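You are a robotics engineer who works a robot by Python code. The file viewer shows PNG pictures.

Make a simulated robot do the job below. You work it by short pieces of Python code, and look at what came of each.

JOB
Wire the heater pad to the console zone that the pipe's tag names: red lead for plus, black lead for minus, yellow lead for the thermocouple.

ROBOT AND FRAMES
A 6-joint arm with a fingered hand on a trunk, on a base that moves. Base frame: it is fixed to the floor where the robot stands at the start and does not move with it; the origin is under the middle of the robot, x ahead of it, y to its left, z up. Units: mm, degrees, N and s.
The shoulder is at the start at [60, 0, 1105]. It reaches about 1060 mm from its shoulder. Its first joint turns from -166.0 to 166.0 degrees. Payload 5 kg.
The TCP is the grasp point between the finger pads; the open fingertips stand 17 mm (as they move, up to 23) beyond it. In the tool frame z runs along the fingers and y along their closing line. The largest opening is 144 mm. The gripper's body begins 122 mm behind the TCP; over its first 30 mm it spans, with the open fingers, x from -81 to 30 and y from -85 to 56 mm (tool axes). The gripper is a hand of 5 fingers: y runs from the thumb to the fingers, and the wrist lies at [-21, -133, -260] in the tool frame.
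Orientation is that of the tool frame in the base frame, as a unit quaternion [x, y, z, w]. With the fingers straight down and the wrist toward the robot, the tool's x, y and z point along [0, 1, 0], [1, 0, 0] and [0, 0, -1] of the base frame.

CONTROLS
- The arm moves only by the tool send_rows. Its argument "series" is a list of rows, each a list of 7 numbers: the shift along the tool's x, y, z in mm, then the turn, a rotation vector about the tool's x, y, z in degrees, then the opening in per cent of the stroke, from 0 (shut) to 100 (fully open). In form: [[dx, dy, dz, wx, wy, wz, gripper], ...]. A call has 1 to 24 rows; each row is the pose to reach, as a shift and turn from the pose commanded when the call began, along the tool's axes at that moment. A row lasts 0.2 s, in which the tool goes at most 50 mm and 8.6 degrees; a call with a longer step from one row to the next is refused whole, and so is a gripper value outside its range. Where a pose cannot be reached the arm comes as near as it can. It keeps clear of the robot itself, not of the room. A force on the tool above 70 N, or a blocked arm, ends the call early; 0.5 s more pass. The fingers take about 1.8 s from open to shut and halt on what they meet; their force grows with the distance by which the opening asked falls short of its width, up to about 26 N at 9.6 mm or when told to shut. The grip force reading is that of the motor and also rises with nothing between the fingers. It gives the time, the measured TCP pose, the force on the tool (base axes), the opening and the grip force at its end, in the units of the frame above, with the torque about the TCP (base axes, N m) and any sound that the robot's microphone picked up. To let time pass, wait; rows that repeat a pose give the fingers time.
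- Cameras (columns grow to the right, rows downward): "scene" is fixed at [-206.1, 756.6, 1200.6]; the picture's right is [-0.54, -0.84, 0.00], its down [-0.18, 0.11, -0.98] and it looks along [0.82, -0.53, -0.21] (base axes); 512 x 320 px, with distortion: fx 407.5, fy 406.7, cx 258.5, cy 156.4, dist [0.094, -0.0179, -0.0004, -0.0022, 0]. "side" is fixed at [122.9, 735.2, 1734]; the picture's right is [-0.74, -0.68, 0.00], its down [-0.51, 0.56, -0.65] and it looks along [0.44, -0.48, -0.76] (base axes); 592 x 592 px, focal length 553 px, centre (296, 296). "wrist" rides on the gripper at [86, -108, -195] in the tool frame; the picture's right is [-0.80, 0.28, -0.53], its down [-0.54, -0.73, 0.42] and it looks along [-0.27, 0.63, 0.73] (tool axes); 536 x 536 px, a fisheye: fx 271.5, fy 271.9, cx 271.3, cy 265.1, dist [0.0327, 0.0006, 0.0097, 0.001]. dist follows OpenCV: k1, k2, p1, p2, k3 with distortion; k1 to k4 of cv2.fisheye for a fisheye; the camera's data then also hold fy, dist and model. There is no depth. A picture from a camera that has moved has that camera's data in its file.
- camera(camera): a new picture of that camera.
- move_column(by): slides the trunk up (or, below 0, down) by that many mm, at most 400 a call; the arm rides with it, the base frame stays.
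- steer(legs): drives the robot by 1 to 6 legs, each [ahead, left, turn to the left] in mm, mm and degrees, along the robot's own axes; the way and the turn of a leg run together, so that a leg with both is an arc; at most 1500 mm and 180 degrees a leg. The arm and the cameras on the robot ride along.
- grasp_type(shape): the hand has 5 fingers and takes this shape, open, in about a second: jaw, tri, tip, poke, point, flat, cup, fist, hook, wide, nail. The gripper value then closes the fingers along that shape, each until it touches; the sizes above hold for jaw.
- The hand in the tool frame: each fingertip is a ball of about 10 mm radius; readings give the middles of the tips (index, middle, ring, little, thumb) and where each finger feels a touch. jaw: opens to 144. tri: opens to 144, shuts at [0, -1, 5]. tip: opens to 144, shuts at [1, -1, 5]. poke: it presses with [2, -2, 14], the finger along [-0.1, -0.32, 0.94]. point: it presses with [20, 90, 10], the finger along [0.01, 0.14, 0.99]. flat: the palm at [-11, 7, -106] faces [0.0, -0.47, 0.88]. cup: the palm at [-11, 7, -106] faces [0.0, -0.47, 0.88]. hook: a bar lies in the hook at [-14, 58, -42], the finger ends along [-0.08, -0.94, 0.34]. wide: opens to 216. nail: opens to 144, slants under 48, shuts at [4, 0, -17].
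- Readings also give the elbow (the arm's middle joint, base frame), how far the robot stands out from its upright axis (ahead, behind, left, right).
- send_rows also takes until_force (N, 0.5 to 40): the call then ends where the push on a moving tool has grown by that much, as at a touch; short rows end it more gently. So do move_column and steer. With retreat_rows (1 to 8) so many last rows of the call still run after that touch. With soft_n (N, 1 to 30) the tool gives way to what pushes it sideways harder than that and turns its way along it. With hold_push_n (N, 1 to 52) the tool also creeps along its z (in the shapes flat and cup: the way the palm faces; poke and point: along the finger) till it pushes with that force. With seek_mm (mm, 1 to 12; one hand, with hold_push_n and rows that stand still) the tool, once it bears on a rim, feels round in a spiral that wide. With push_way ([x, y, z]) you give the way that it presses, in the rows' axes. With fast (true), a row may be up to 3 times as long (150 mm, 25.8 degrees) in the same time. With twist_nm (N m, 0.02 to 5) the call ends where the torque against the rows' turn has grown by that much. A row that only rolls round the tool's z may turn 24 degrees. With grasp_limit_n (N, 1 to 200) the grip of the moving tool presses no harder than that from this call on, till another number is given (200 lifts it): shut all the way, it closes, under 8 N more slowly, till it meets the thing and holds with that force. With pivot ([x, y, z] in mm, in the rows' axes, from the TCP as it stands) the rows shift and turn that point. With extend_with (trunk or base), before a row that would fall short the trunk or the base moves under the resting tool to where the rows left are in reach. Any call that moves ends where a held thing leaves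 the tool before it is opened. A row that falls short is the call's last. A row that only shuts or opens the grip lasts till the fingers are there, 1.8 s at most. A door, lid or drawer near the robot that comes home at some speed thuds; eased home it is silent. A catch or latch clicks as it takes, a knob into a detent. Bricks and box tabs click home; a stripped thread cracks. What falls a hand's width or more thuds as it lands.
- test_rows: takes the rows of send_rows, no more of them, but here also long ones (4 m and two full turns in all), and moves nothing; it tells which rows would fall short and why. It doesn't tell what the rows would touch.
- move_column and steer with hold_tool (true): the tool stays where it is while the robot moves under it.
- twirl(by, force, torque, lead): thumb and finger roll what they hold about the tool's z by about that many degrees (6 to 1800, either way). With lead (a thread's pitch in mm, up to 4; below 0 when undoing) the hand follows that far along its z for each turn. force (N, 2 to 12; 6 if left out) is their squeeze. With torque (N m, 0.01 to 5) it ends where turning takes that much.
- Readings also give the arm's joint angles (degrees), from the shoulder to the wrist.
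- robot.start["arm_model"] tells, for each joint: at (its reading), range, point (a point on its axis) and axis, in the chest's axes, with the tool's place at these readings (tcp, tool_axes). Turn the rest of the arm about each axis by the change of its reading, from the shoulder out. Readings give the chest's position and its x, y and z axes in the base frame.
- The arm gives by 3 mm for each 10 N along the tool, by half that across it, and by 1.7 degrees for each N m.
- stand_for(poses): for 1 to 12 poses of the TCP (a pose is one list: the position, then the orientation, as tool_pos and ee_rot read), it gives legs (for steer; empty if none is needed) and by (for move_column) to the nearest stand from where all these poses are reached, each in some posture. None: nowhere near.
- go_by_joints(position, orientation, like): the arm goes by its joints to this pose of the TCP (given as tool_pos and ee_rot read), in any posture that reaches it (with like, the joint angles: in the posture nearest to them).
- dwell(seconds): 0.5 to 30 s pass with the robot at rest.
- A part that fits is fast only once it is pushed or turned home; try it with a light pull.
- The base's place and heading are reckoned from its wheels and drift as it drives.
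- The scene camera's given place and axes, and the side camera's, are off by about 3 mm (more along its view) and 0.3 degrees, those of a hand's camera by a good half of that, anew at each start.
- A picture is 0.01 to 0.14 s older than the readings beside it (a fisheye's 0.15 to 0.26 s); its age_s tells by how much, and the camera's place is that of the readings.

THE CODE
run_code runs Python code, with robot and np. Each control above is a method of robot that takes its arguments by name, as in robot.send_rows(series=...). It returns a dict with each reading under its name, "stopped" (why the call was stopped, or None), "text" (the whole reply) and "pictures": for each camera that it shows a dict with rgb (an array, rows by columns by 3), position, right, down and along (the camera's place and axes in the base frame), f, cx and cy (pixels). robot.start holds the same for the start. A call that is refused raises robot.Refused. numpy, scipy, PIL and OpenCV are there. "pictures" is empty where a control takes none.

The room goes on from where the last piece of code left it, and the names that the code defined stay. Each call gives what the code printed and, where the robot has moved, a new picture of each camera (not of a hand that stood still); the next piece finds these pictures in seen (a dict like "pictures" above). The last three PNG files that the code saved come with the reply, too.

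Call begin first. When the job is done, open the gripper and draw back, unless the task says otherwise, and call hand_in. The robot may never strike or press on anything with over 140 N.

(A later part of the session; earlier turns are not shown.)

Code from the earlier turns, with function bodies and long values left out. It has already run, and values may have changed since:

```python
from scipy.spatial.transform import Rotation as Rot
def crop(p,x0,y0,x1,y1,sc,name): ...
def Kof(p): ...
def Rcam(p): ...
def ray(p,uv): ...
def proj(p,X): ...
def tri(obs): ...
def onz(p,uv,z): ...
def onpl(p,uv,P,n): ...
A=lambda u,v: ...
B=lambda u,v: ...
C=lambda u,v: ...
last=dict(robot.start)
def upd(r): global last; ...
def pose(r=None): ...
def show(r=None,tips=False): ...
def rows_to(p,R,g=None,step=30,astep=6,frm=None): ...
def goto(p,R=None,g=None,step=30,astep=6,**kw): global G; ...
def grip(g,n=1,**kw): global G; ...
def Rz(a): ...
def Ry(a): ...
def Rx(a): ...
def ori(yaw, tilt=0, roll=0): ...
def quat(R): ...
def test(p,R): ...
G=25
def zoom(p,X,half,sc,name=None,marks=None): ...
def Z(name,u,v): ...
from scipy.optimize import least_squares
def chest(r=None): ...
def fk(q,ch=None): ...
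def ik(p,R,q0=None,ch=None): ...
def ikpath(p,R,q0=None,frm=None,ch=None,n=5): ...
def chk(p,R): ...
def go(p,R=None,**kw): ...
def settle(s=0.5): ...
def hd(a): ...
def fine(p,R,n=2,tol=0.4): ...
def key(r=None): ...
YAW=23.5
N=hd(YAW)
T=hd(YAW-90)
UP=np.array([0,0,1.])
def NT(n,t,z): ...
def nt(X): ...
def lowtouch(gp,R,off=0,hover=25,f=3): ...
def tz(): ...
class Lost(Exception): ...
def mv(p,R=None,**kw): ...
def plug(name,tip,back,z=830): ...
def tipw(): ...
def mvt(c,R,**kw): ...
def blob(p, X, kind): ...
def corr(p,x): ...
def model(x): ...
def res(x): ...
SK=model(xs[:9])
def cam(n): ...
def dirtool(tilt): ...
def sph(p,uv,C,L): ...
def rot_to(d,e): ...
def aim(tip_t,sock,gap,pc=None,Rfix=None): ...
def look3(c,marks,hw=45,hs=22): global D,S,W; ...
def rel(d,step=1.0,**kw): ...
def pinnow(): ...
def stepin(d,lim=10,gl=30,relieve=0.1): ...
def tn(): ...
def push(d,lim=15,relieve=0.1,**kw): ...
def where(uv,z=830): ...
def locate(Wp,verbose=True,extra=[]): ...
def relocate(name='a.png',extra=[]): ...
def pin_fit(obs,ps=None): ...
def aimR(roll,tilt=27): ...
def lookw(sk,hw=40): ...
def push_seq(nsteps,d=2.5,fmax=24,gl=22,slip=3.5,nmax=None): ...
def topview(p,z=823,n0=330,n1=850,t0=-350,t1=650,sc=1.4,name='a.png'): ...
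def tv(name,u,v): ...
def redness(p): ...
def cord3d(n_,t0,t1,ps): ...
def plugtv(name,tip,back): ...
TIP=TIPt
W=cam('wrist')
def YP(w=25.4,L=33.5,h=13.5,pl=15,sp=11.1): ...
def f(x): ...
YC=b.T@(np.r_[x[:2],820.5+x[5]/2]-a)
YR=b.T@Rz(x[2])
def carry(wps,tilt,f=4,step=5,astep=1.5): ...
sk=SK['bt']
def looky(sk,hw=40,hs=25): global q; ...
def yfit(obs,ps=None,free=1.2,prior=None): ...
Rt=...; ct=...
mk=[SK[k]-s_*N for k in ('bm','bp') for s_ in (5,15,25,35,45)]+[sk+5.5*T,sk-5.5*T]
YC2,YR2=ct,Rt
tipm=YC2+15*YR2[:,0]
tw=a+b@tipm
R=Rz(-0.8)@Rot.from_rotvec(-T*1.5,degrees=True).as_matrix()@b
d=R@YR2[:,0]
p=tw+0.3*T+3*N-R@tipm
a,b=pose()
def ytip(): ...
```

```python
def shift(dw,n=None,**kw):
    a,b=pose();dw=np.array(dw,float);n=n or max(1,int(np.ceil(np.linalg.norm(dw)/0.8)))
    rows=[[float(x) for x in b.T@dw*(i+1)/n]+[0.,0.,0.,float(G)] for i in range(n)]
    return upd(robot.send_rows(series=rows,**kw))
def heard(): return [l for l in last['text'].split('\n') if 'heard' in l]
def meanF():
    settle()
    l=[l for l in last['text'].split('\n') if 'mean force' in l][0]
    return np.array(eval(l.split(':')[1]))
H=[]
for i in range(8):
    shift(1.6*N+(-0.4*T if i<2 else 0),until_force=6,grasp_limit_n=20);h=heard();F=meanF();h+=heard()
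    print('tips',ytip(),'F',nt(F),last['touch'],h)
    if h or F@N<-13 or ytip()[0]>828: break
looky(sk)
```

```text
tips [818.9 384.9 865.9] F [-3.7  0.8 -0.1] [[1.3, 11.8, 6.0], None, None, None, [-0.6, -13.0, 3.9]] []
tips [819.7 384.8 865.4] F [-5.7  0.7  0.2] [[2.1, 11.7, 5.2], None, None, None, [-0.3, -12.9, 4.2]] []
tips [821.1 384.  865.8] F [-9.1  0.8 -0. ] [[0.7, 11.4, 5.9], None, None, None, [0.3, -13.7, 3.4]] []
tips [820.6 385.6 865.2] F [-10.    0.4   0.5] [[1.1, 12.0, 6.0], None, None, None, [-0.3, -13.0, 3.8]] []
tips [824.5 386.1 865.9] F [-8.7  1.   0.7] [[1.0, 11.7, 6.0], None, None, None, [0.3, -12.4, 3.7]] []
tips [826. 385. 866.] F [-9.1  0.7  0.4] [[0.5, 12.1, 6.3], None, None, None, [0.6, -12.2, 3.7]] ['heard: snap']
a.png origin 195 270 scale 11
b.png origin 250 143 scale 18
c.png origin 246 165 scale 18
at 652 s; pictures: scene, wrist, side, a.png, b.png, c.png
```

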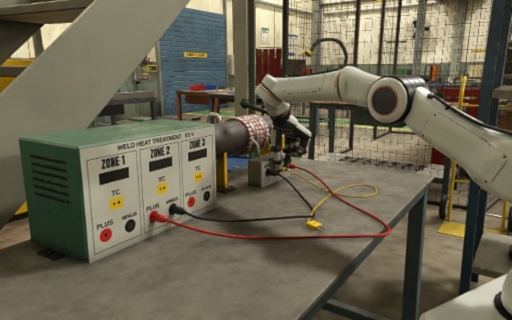

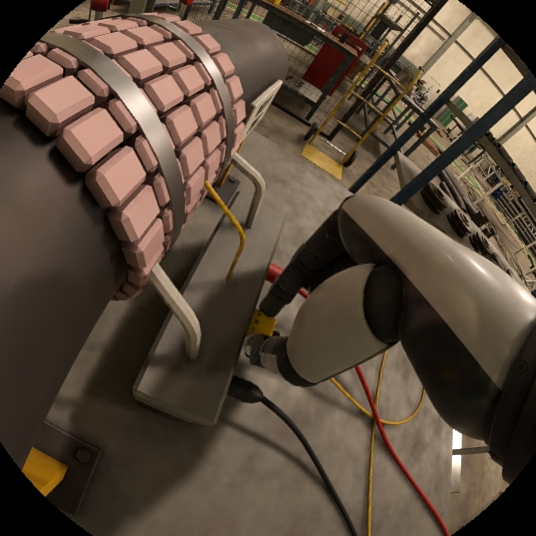

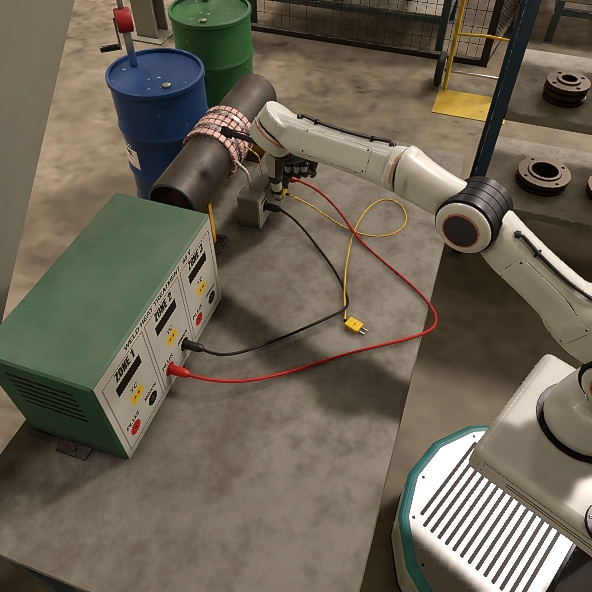

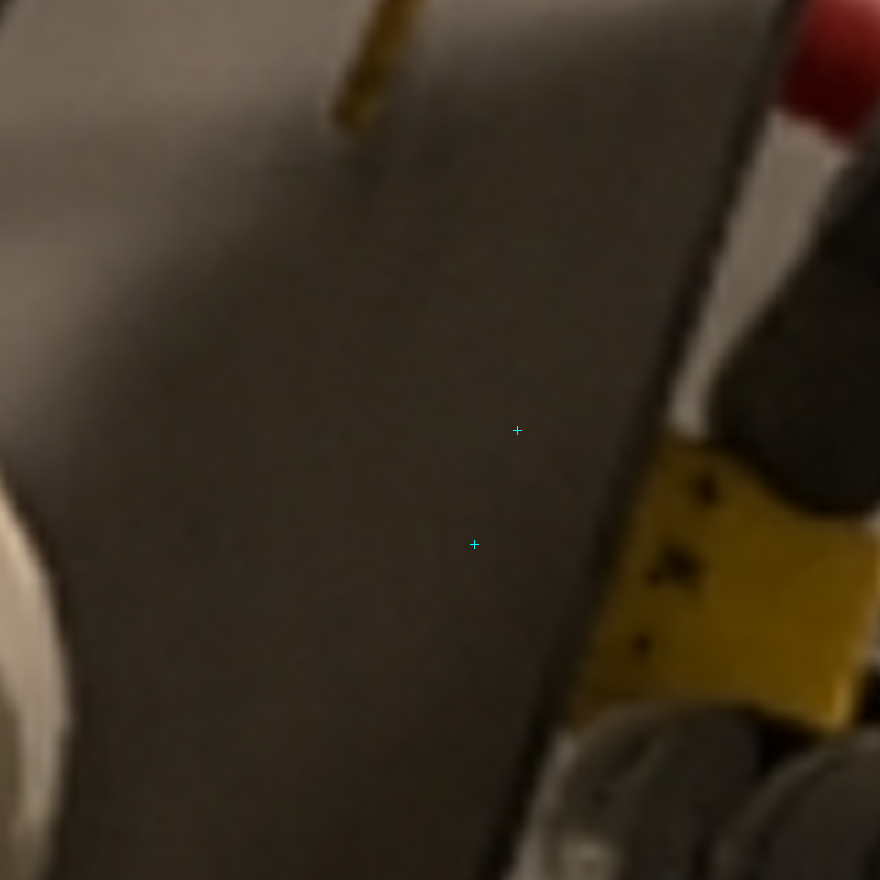

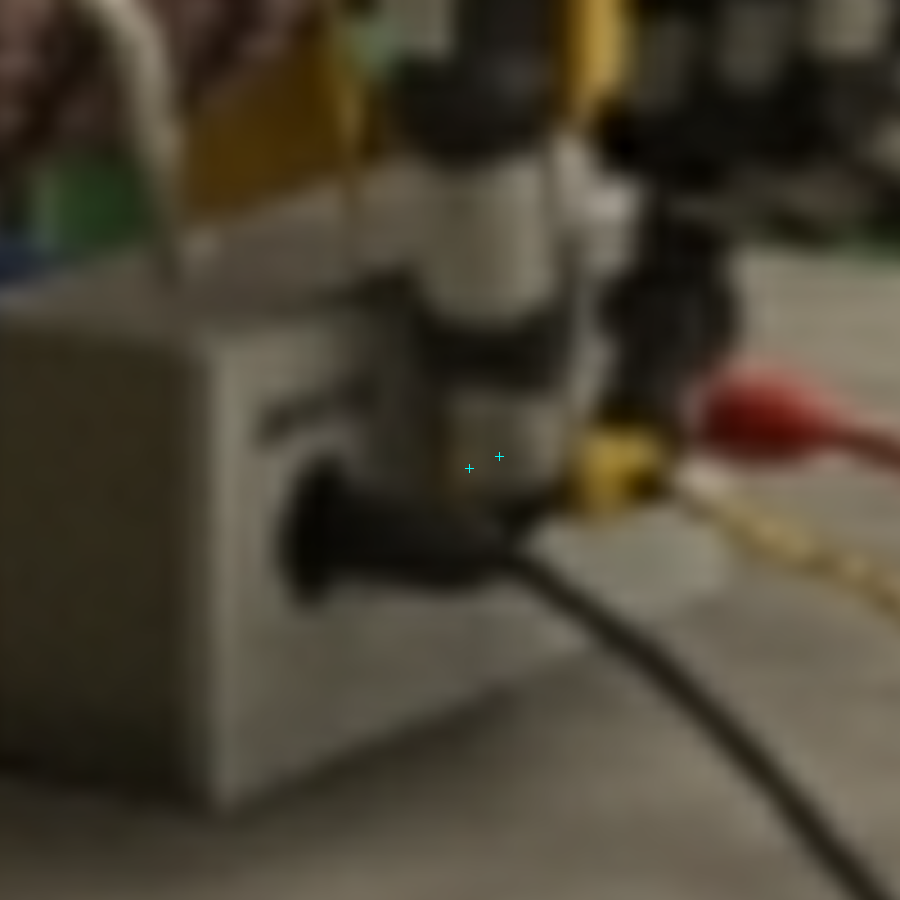

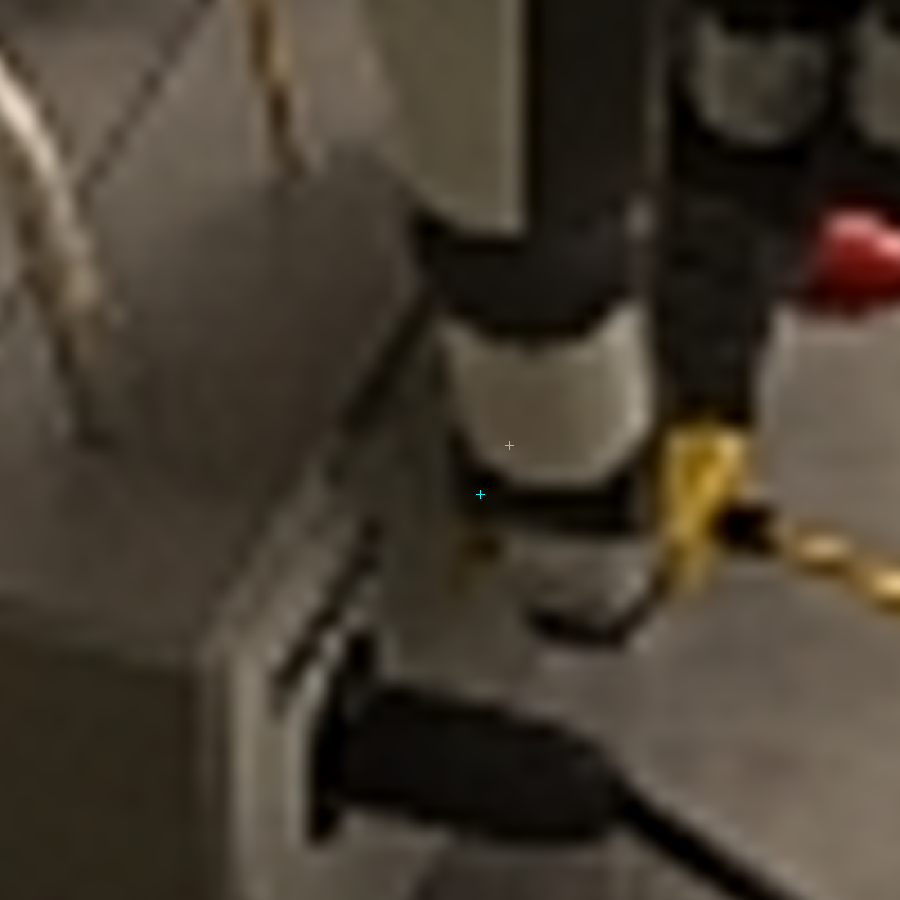

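```python
for i in range(3):
    shift(1.0*N,until_force=5);F=meanF();print('tips',ytip(),'F',nt(F),heard())
    if F@N<-12: break
for i in range(4):
    shift(-1.5*N);F=meanF();print('tips',ytip(),'F',nt(F))
    if F@N>-2: break
grip(24,2);tn()
rel(25*UP-8*N,step=3,until_force=4);tn()
a,b=pose()
mv(a-90*N+30*UP,ori(YAW,20,0),step=12,astep=3);settle()
look3(sk-15*N,[],45,25)
```

```text
tips [824.6 384.7 864.8] F [-10.6   0.8   1.5] []
tips [824.9 385.  864.8] F [-12.6   0.9   2.2] []
tips [824.7 384.8 865.1] F [-9.9  1.7  0.5]
tips [824.2 384.3 864.9] F [-7.5  1.7 -0.2]
tips [824.1 384.3 865. ] F [-6.6  1.4 -0.3]
tips [823.4 384.2 864.9] F [-1.   1.1 -0.6]
pinch nt [787.4 383.  870. ] F [-0.6 -0.5 -0.3] Tq [-13.   5.  10.] gf 0.0 w 34.0 [0.2, 27.6, 6.0] [0.1, -28.6, 3.7] [] None
pinch nt [779.4 382.  894.5] F [ 0.3  0.  -0.1] Tq [-33. -25. -10.] gf 0.2 w 33.7 [0.2, 27.6, 6.0] [0.1, -28.6, 3.7] [] None
a.png origin 119 262 scale 10
b.png origin 255 144 scale 18
c.png origin 254 167 scale 18
at 665 s; pictures: scene, wrist, side, a.png, b.png, c.png
```

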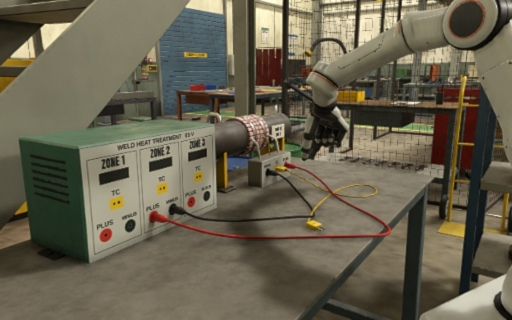

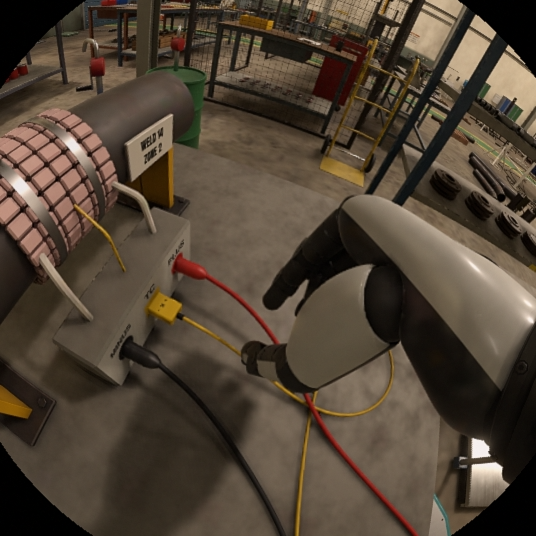

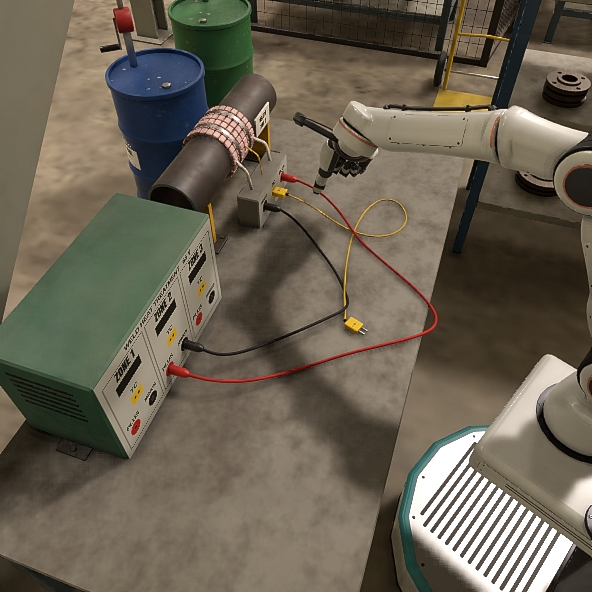

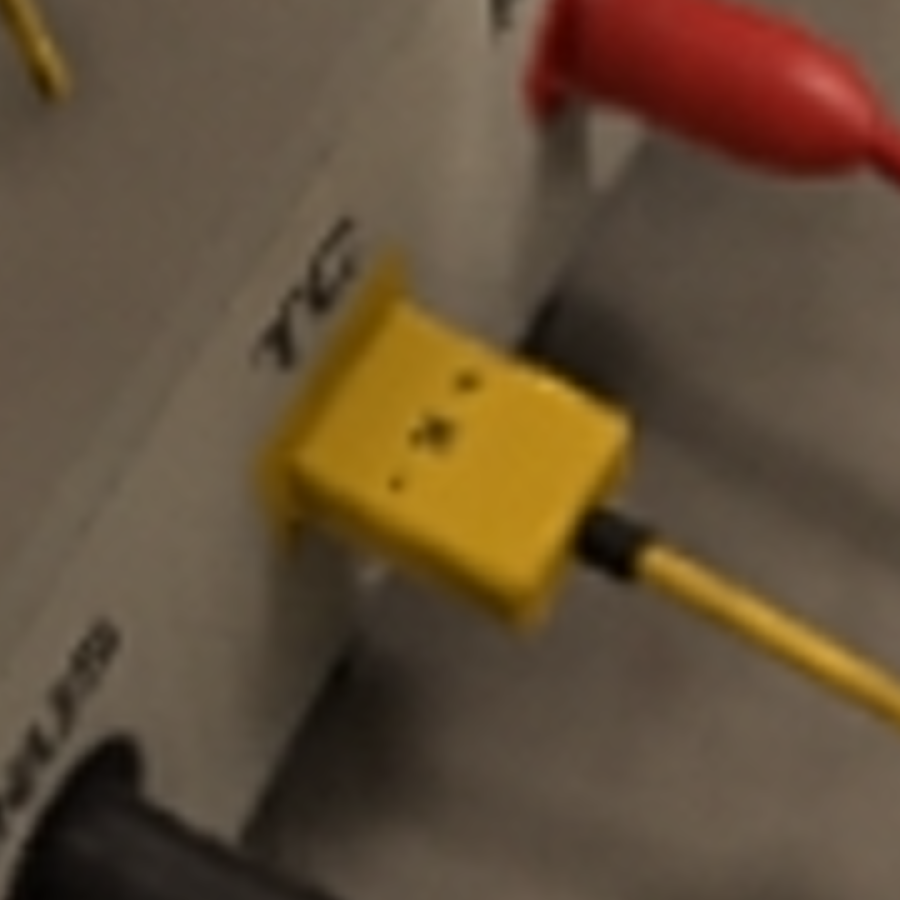

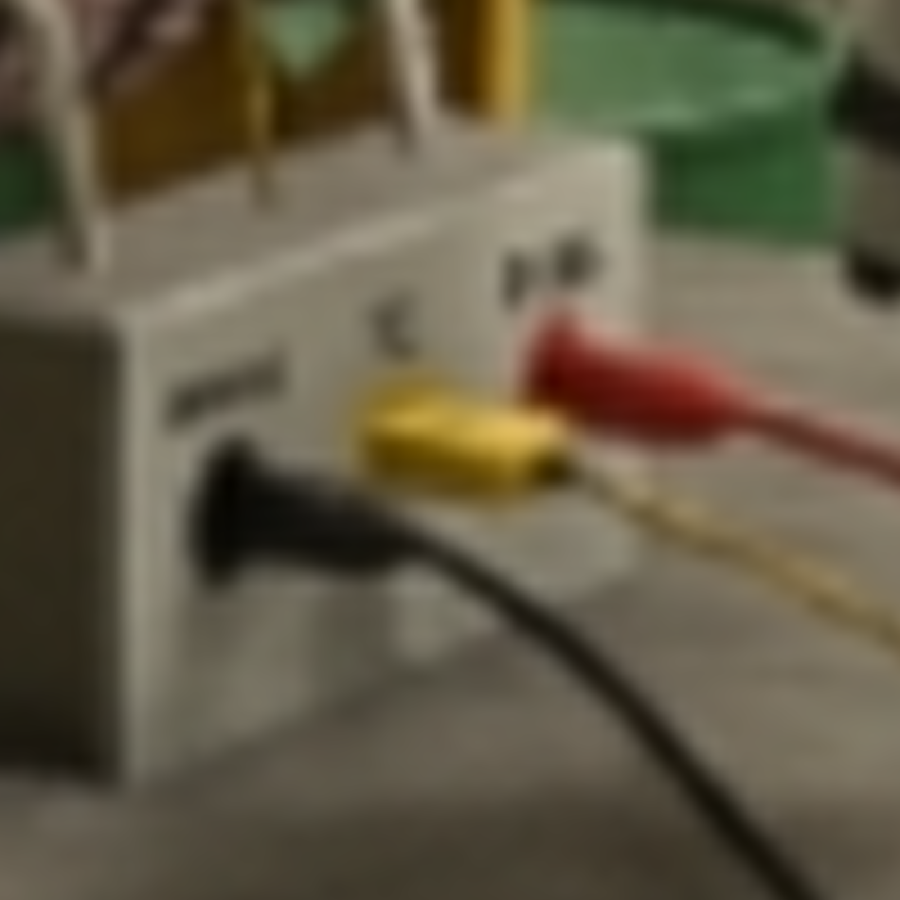

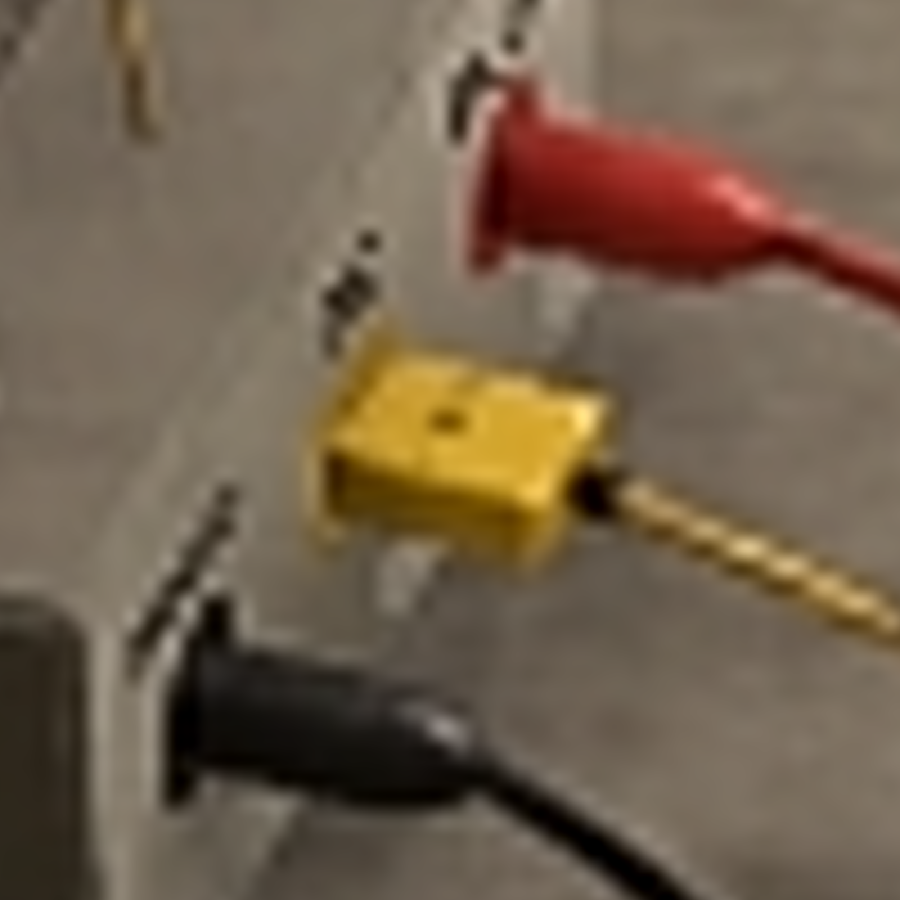

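```python
cp,cR=chest();print(cp,last['joint angles'])
path=[(70,(600,250,930)),(120,(560,150,930)),(183,(517,78,900)),(183,(517,78,831)),(150,(530,50,850)),(110,(560,10,860)),(70,(620,-60,880)),(45,(680,-110,910)),(YAW,(750,-134,930)),(YAW,(790,-134,930))]
for dz in (0,-130,-200):
  for tl in (17,):
    ch=(cp+dz*UP,cR);q_=np.array(last['joint angles'],float);print(dz,tl)
    for yaw,c in path:
        R_=ori(yaw,tl,0);q_,e=ikpath(NT(*c)-R_@TIP,R_,q0=q_,ch=ch,n=6);print('   ',yaw,c,np.round(q_),round(e,1))
```

```text
[  1.8   0.2 967. ] [-0.4, 22.5, 0.0, 88.1, -53.5, 51.5, 83.3]
0 17
    70 (600, 250, 930) [  5.   1.   0. 115.   2.  28.   6.] 0.0
    120 (560, 150, 930) [  8.   4.   0. 111.  29.  60. -74.] 0.0
    183 (517, 78, 900) [  -1.   20.    0.   94.    5.  102. -128.] 0.0
    183 (517, 78, 831) [  -1.   25.    0.   98.    9.   93. -130.] 0.0
    150 (530, 50, 850) [  -0.   11.    0.  115.   30.   68. -101.] 0.0
    110 (560, 10, 860) [-12.  -3.   0. 130.  42.  29. -50.] 0.0
    70 (620, -60, 880) [-38.   1.   0. 122. -57.  37.  90.] 0.0
    45 (680, -110, 910) [-48.  17.   0.  97. -65.  70. 101.] 0.0
    23.5 (750, -134, 930) [-50.  39.   0.  62. -72. 102.  96.] 0.0
    23.5 (790, -134, 930) [-48.  47.   0.  48. -74. 107.  89.] 0.0
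-130 17
    70 (600, 250, 930) [  5.  -3.   0. 101.  -7.  50.   5.] 0.0
    120 (560, 150, 930) [  8.  -0.   0.  97.  16.  77. -65.] 0.0
    183 (517, 78, 900) [  -1.   16.    0.   82.   -5.  122. -129.] 0.0
    183 (517, 78, 831) [  -1.   18.    0.   89.    0.  111. -128.] 0.0
    150 (530, 50, 850) [ -0.   4.   0. 105.  18.  84. -93.] 0.0
    110 (560, 10, 860) [-12. -11.   0. 119.  17.  47. -32.] 0.0
    70 (620, -60, 880) [-38.  -5.   0. 110. -47.  54.  66.] 0.0
    45 (680, -110, 910) [-48.  13.   0.  84. -65.  86.  83.] 0.0
    23.5 (750, -134, 930) [-50.  41.   0.  40. -84. 124.  72.] 0.0
    23.5 (790, -134, 930) [-48.  58.   0.  12. -94. 136.  55.] 6.6
-200 17
    70 (600, 250, 930) [  5.  -3.   0.  90. -11.  61.   3.] 0.0
    120 (560, 150, 930) [  8.   1.   0.  87.  10.  87. -63.] 0.0
    183 (517, 78, 900) [  -1.   17.    0.   71.  -13.  135. -131.] 0.0
    183 (517, 78, 831) [  -1.   16.    0.   81.   -5.  122. -129.] 0.0
    150 (530, 50, 850) [ -0.   2.   0.  96.  13.  93. -90.] 0.0
    110 (560, 10, 860) [-12. -13.   0. 110.  10.  57. -29.] 0.0
    70 (620, -60, 880) [-38.  -6.   0. 101. -46.  64.  57.] 0.0
    45 (680, -110, 910) [-48.  14.   0.  74. -68.  96.  72.] 0.0
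    23.5 (750, -134, 930) [ -50.   52.    0.   12. -103.  146.   44.] 8.3
    23.5 (790, -134, 930) [-48.  53.   0.  12. -96. 137.  51.] 30.8
at 665 s; pictures: none, as the robot has not moved
```

```python
mvt(NT(620,270,990),ori(65,17,0),step=20,astep=5)
upd(robot.move_column(by=-50));print(last['stopped'])
mvt(NT(570,150,930),ori(120,17,0),step=20,astep=5)
mvt(NT(545,88,885),ori(183,17,0),step=20,astep=5);settle()
W=cam('wrist');D=cam('side');S=cam('scene')
topview(W,833,465,575,30,140,8,'a.png')
zoom(S,NT(517,78,830),25,18,'b.png')
zoom(D,NT(517,78,830),25,18,'c.png')
key()
```

```text
None
b.png origin 289 199 scale 18
c.png origin 329 298 scale 18
t 674.9 pos [536.7, 137.4, 889.9] F [-1.2, 0.0, -0.3] T [-0.02, -0.02, -0.03] w 33.6 gf 0.0 tips [0.2, 27.6, 6.0] [0.1, -28.6, 3.7] touch None stop None
at 675 s; pictures: scene, wrist, side, a.png, b.png, c.png
```

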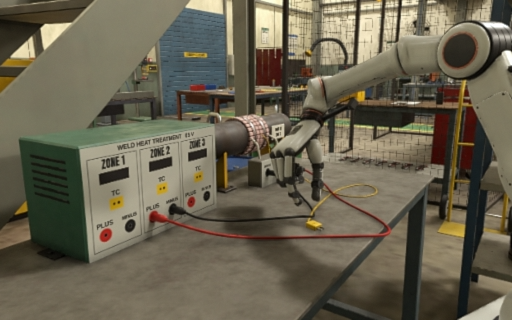

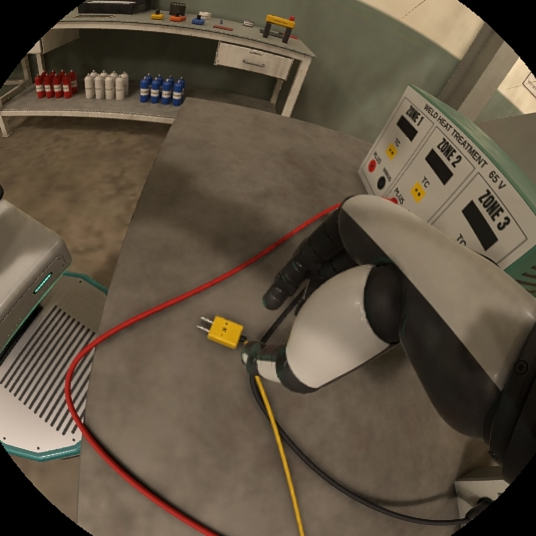

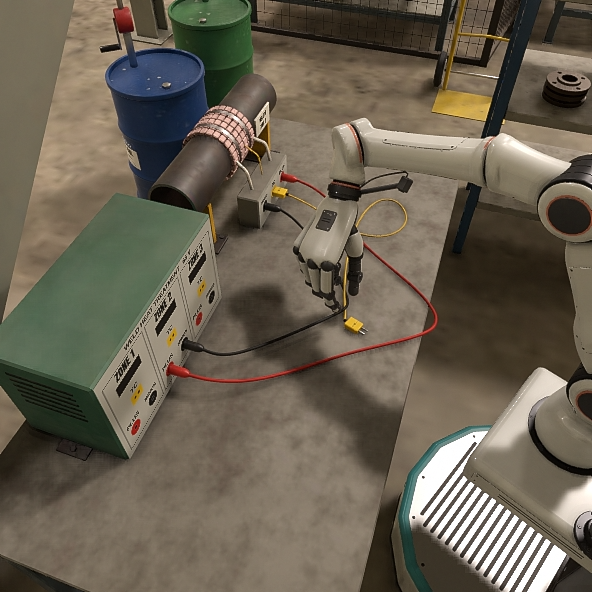

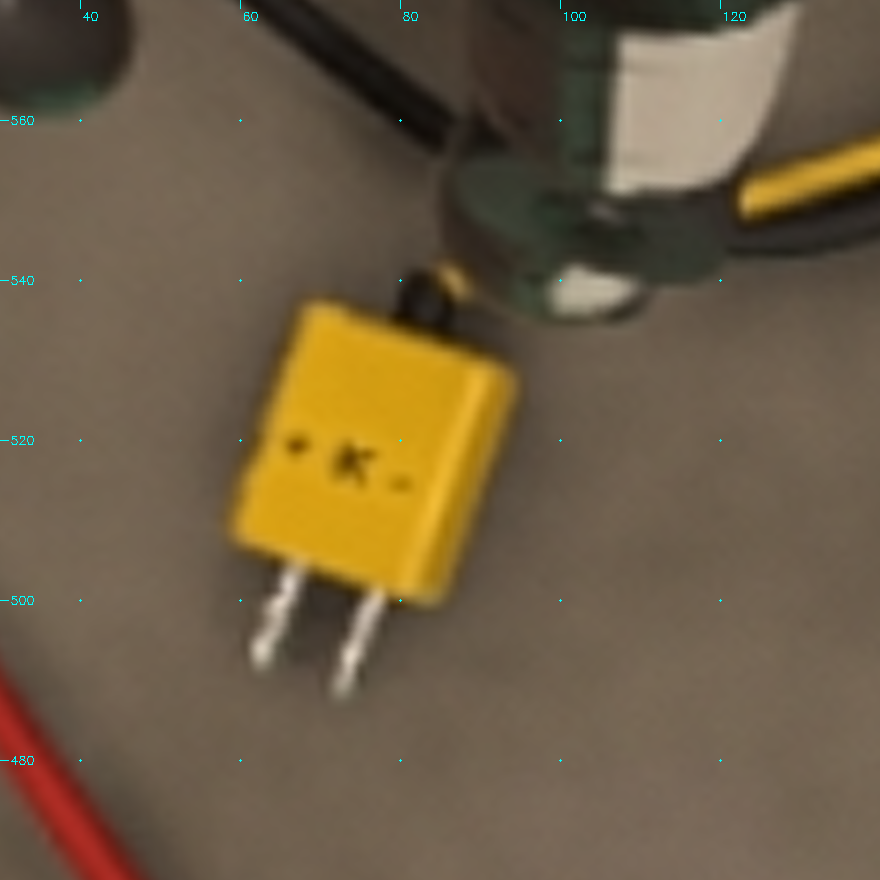

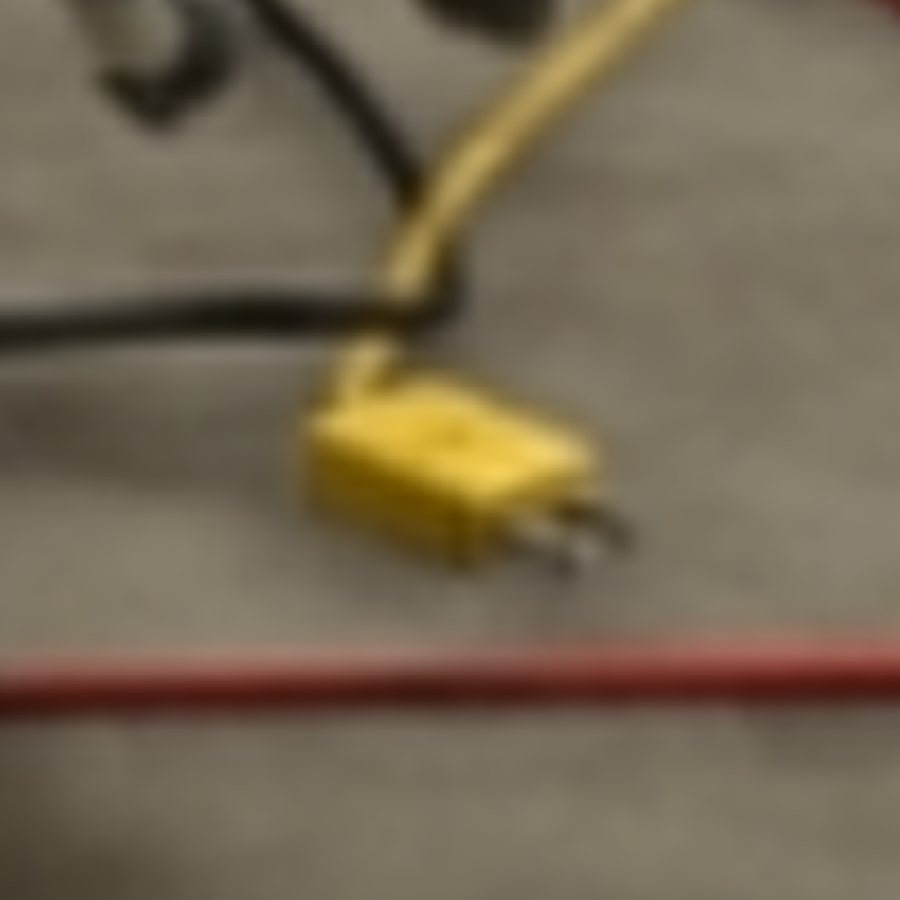

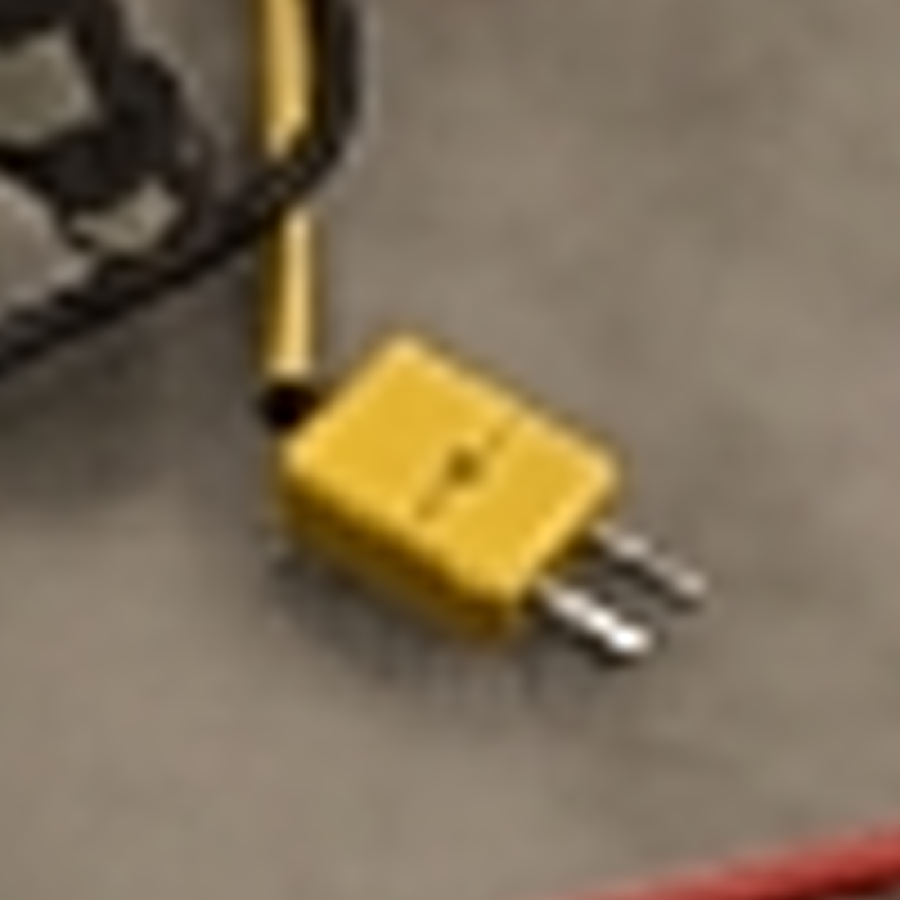

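```python
YD=dict(w=23.8,L=32.4,h=12.2,pl=15,sp=10.8);M=YP(**YD)
def tvobs(name,u,v): return (W,proj(W,tv(name,u,v)))
obs=[(tvobs('a.png',228,540),'tfr'),(tvobs('a.png',408,600),'tfl'),(tvobs('a.png',305,298),'tbr'),(tvobs('a.png',488,362),'tbl'),(tvobs('a.png',440,605),'bfl'),(tvobs('a.png',518,378),'bbl'),(tvobs('a.png',257,672),'pr'),(tvobs('a.png',338,700),'pl'),
 (Z('c.png',505,598),'tfr'),(Z('c.png',620,470),'tfl'),(Z('c.png',280,462),'tbr'),(Z('c.png',402,335),'tbl'),(Z('c.png',650,650),'pr'),(Z('c.png',712,592),'pl'),(Z('c.png',495,655),'bfr'),
 (Z('b.png',475,503),'tfr'),(Z('b.png',598,462),'tfl'),(Z('b.png',303,428),'tbr'),(Z('b.png',435,385),'tbl'),(Z('b.png',462,572),'bfr')]
def Rpl(yaw,pitch,roll): return Rz(yaw)@Ry(-pitch)@Rx(roll)
def f(x):
    Rp=Rpl(*x[3:6]);o=[]
    for (p,uv),k in obs:
        X=x[:3]+Rp@np.array(M[k],float)+(x[6:9] if p is W else 0)
        o+=list((proj(p,X)-uv)/0.4)
    return np.r_[o,x[6:9]/1.2]
s=least_squares(f,np.r_[NT(503,70,826),185,-10,0,0,0,0]);x=s.x
print(nt(x[:3]),x[3:6],nt(x[6:9]));print(np.round(s.fun,1))
Rp=Rpl(*x[3:6]);print({k:np.round(nt(x[:3]+Rp@np.array(M[k],float)),1) for k in M})
```

```text
[502.5  70.6 826.2] [184.9   0.4  -1.4] [ 1.  -1.7 -0.4]
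[-0.5 -0.7 -0.8 -0.4  0.2  1.   1.   0.6 -1.  -0.2  1.   0.3 -0.3 -0.   0.  -0.1  0.9 -0.3  0.9 -0.4 -0.7 -0.6 -1.5 -0.4 -0.2  1.1 -1.6  1.   0.9  1.  -0.
 -1.2  0.4 -0.7 -0.1 -0.7 -1.   0.4  1.3  1.4  0.2  1.6 -0.3]
{'tfr': array([506.3,  59.5, 832.6]), 'tfl': array([498.7,  82. , 832. ]), 'tbr': array([537. ,  69.8, 832.4]), 'tbl': array([529.4,  92.4, 831.8]), 'bfl': array([498.7,  81.7, 819.8]), 'bfr': array([506.4,  59.2, 820.4]), 'bbl': array([529.4,  92.1, 819.6]), 'pr': array([490.1,  60.7, 826.4]), 'pl': array([486.6,  70.9, 826.1])}
at 675 s; pictures: none, as the robot has not moved
```

```python
R=ori(185,16,0)
gp=NT(524.2,76.2,830)
lowtouch(gp,R,hover=20,f=4)
tn()
look3(NT(517,74,828),[],40,25)
```

```text
STOPPED stopped in row 8: the force on the tool changed by as much as was asked; the commanded pose now lies on the row's line, as far along as the tool got
t 680.3 pos [512.9, 139.7, 837.8] F [-0.2, 0.1, 0.1] T [-0.03, -0.02, 0.0] w 36.6 gf 0.0 tips [0.2, 26.7, 4.9] [0.1, -28.6, 3.7] touch None stop stopped in row 8: the force on the tool changed by as much as was asked; the commanded pose now lies on the row's line, as far along as the tool got 
pinch nt [524.2  76.3 832.8] F [-0.1 -0.2  0.1] Tq [-35.   6.   0.] gf 0.0 w 36.6 [0.2, 26.7, 4.9] [0.1, -28.6, 3.7] [] stopped in row 8: the force on the tool changed by as much as was asked; the commanded pose now lies on the row's line, as far along as the tool got
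a.png origin 213 283 scale 11
b.png origin 289 200 scale 18
c.png origin 329 300 scale 18
at 680 s; pictures: scene, wrist, side, a.png, b.png, c.png
```

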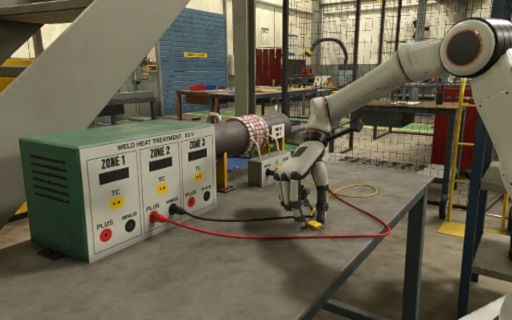

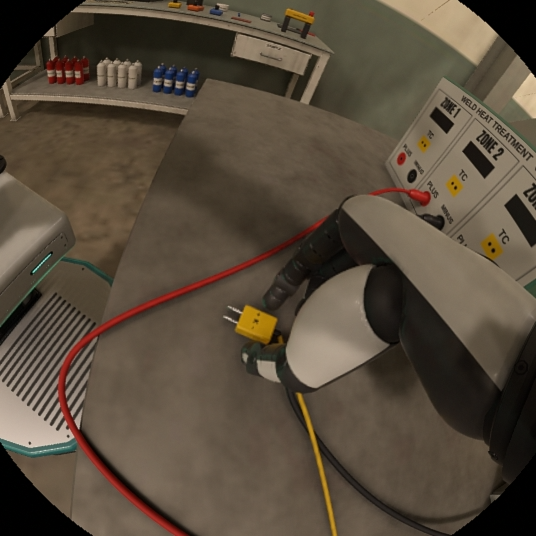

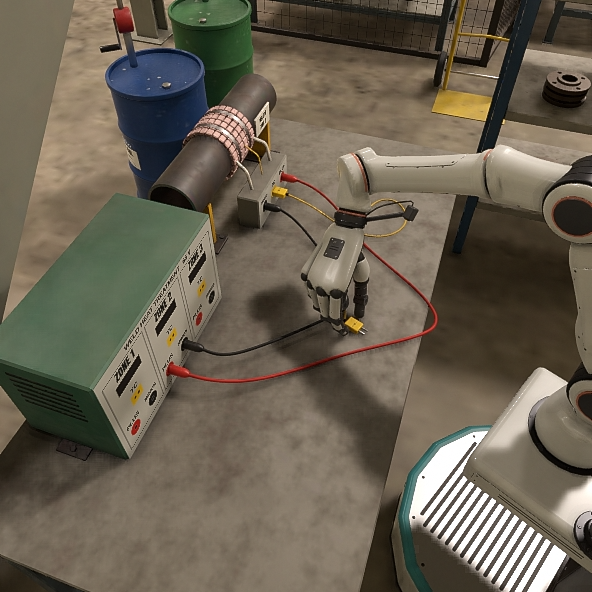

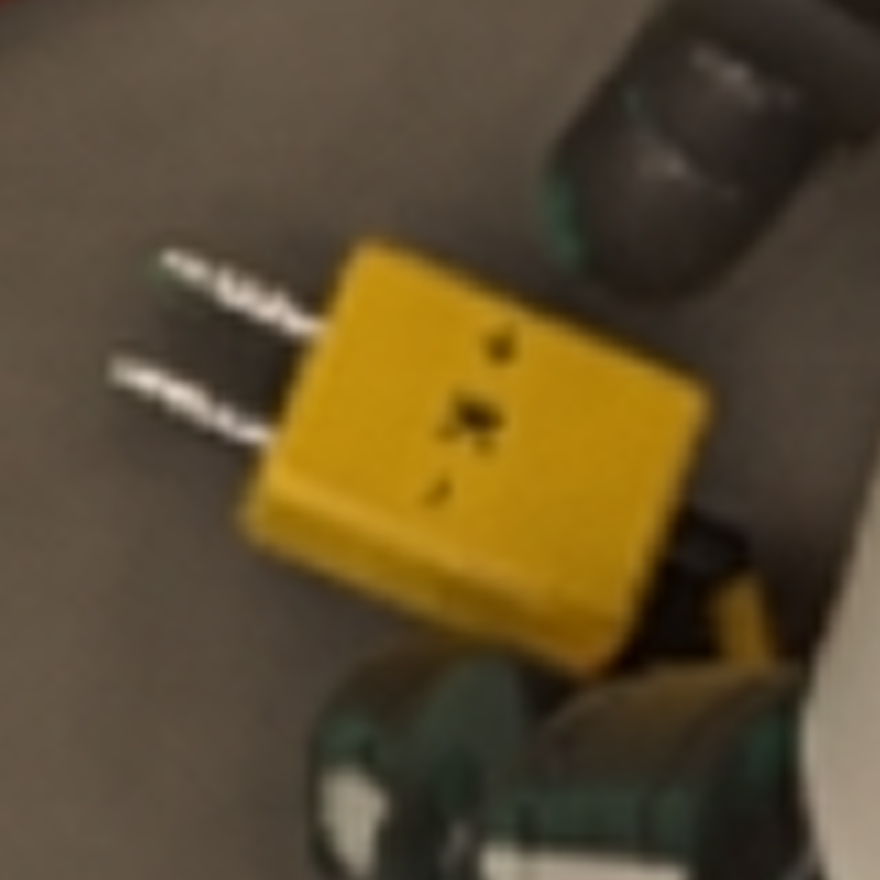

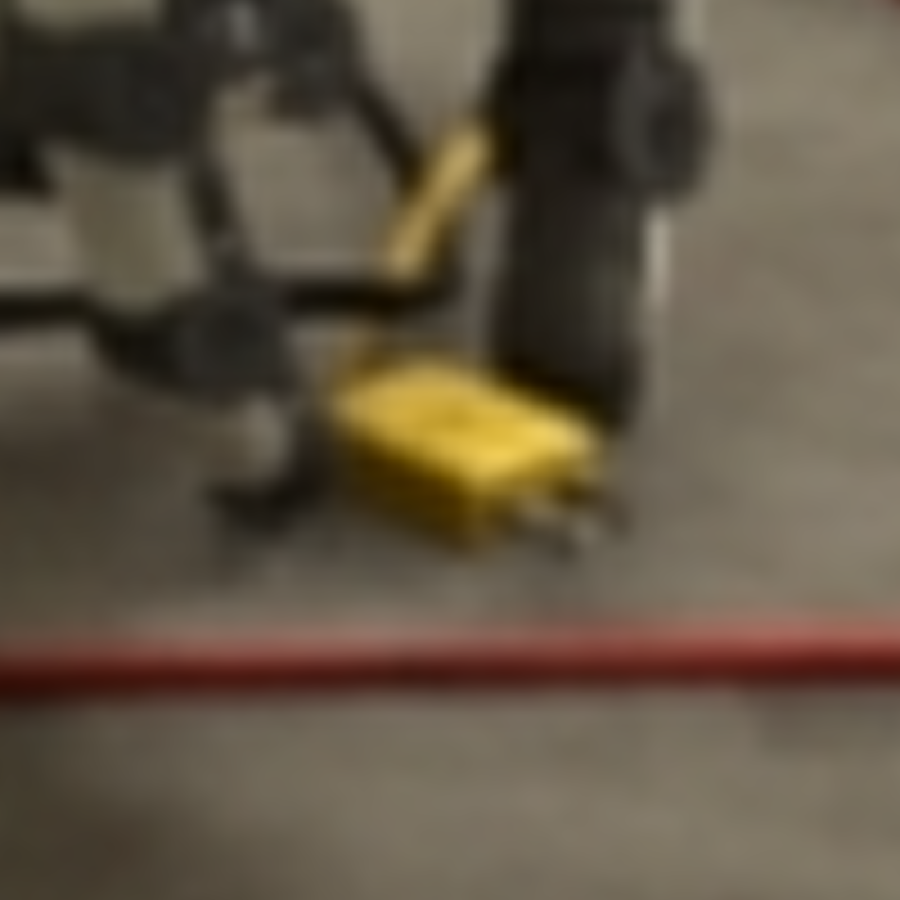

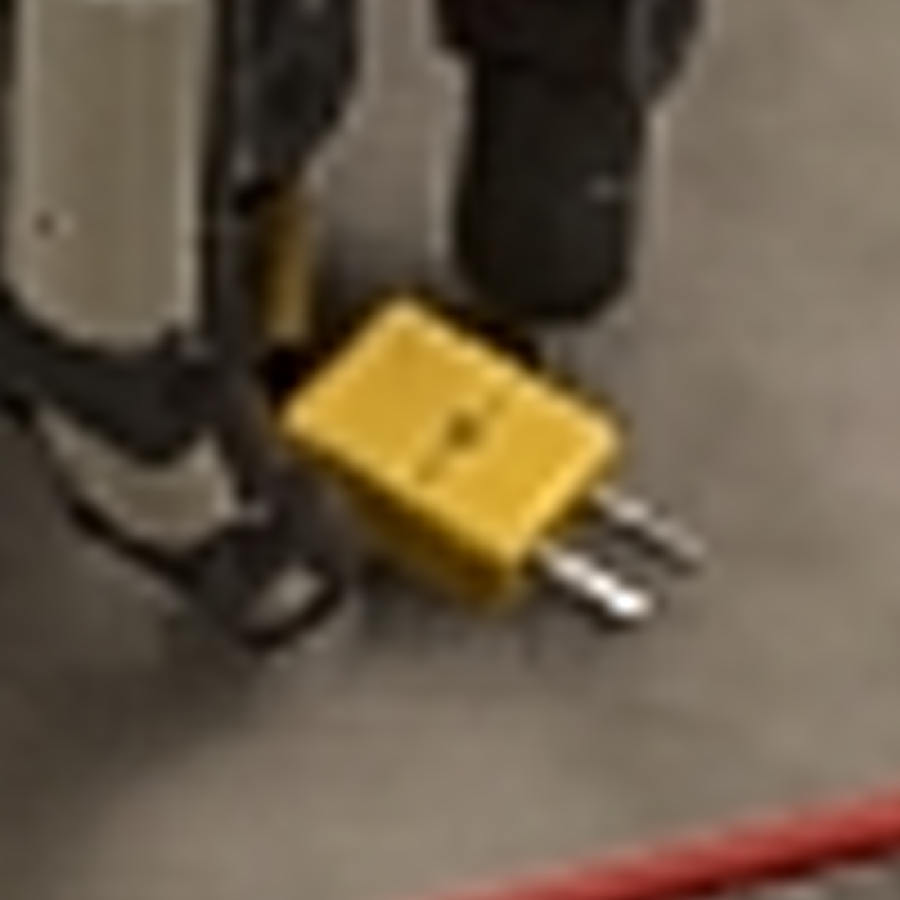

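```python
shift(-1.2*UP);F=meanF();print(F);key()
if F[2]<2: shift(-0.8*UP);F=meanF();print(F);key()
grip(0,3,grasp_limit_n=13);key();tz()
look3(NT(517,74,828),[],40,25)
```

```text
[ 0.5 -0.8  4.5]
t 681.3 pos [512.7, 139.8, 837.5] F [0.6, -1.6, 3.8] T [-0.14, -0.03, 0.03] w 36.8 gf 0.2 tips [0.2, 26.7, 4.9] [0.1, -28.6, 3.7] touch [None, None, None, None, [-8.5, -31.1, 17.3]] stop None 
t 682.6 pos [513.1, 140.3, 837.4] F [0.5, -1.0, 2.6] T [-0.09, -0.03, 0.0] w 18.8 gf 13.2 tips [1.2, 18.5, 6.5] [0.1, -22.3, 3.6] touch [[-0.2, 10.5, 5.9], None, None, None, [-1.5, -16.3, 7.1]] stop None 
touch world [array([510.8, 150.6, 831.6]), array([514. , 124. , 830.2])]
a.png origin 214 283 scale 11
b.png origin 289 200 scale 18
c.png origin 329 300 scale 18
at 683 s; pictures: scene, wrist, side, a.png, b.png, c.png
```

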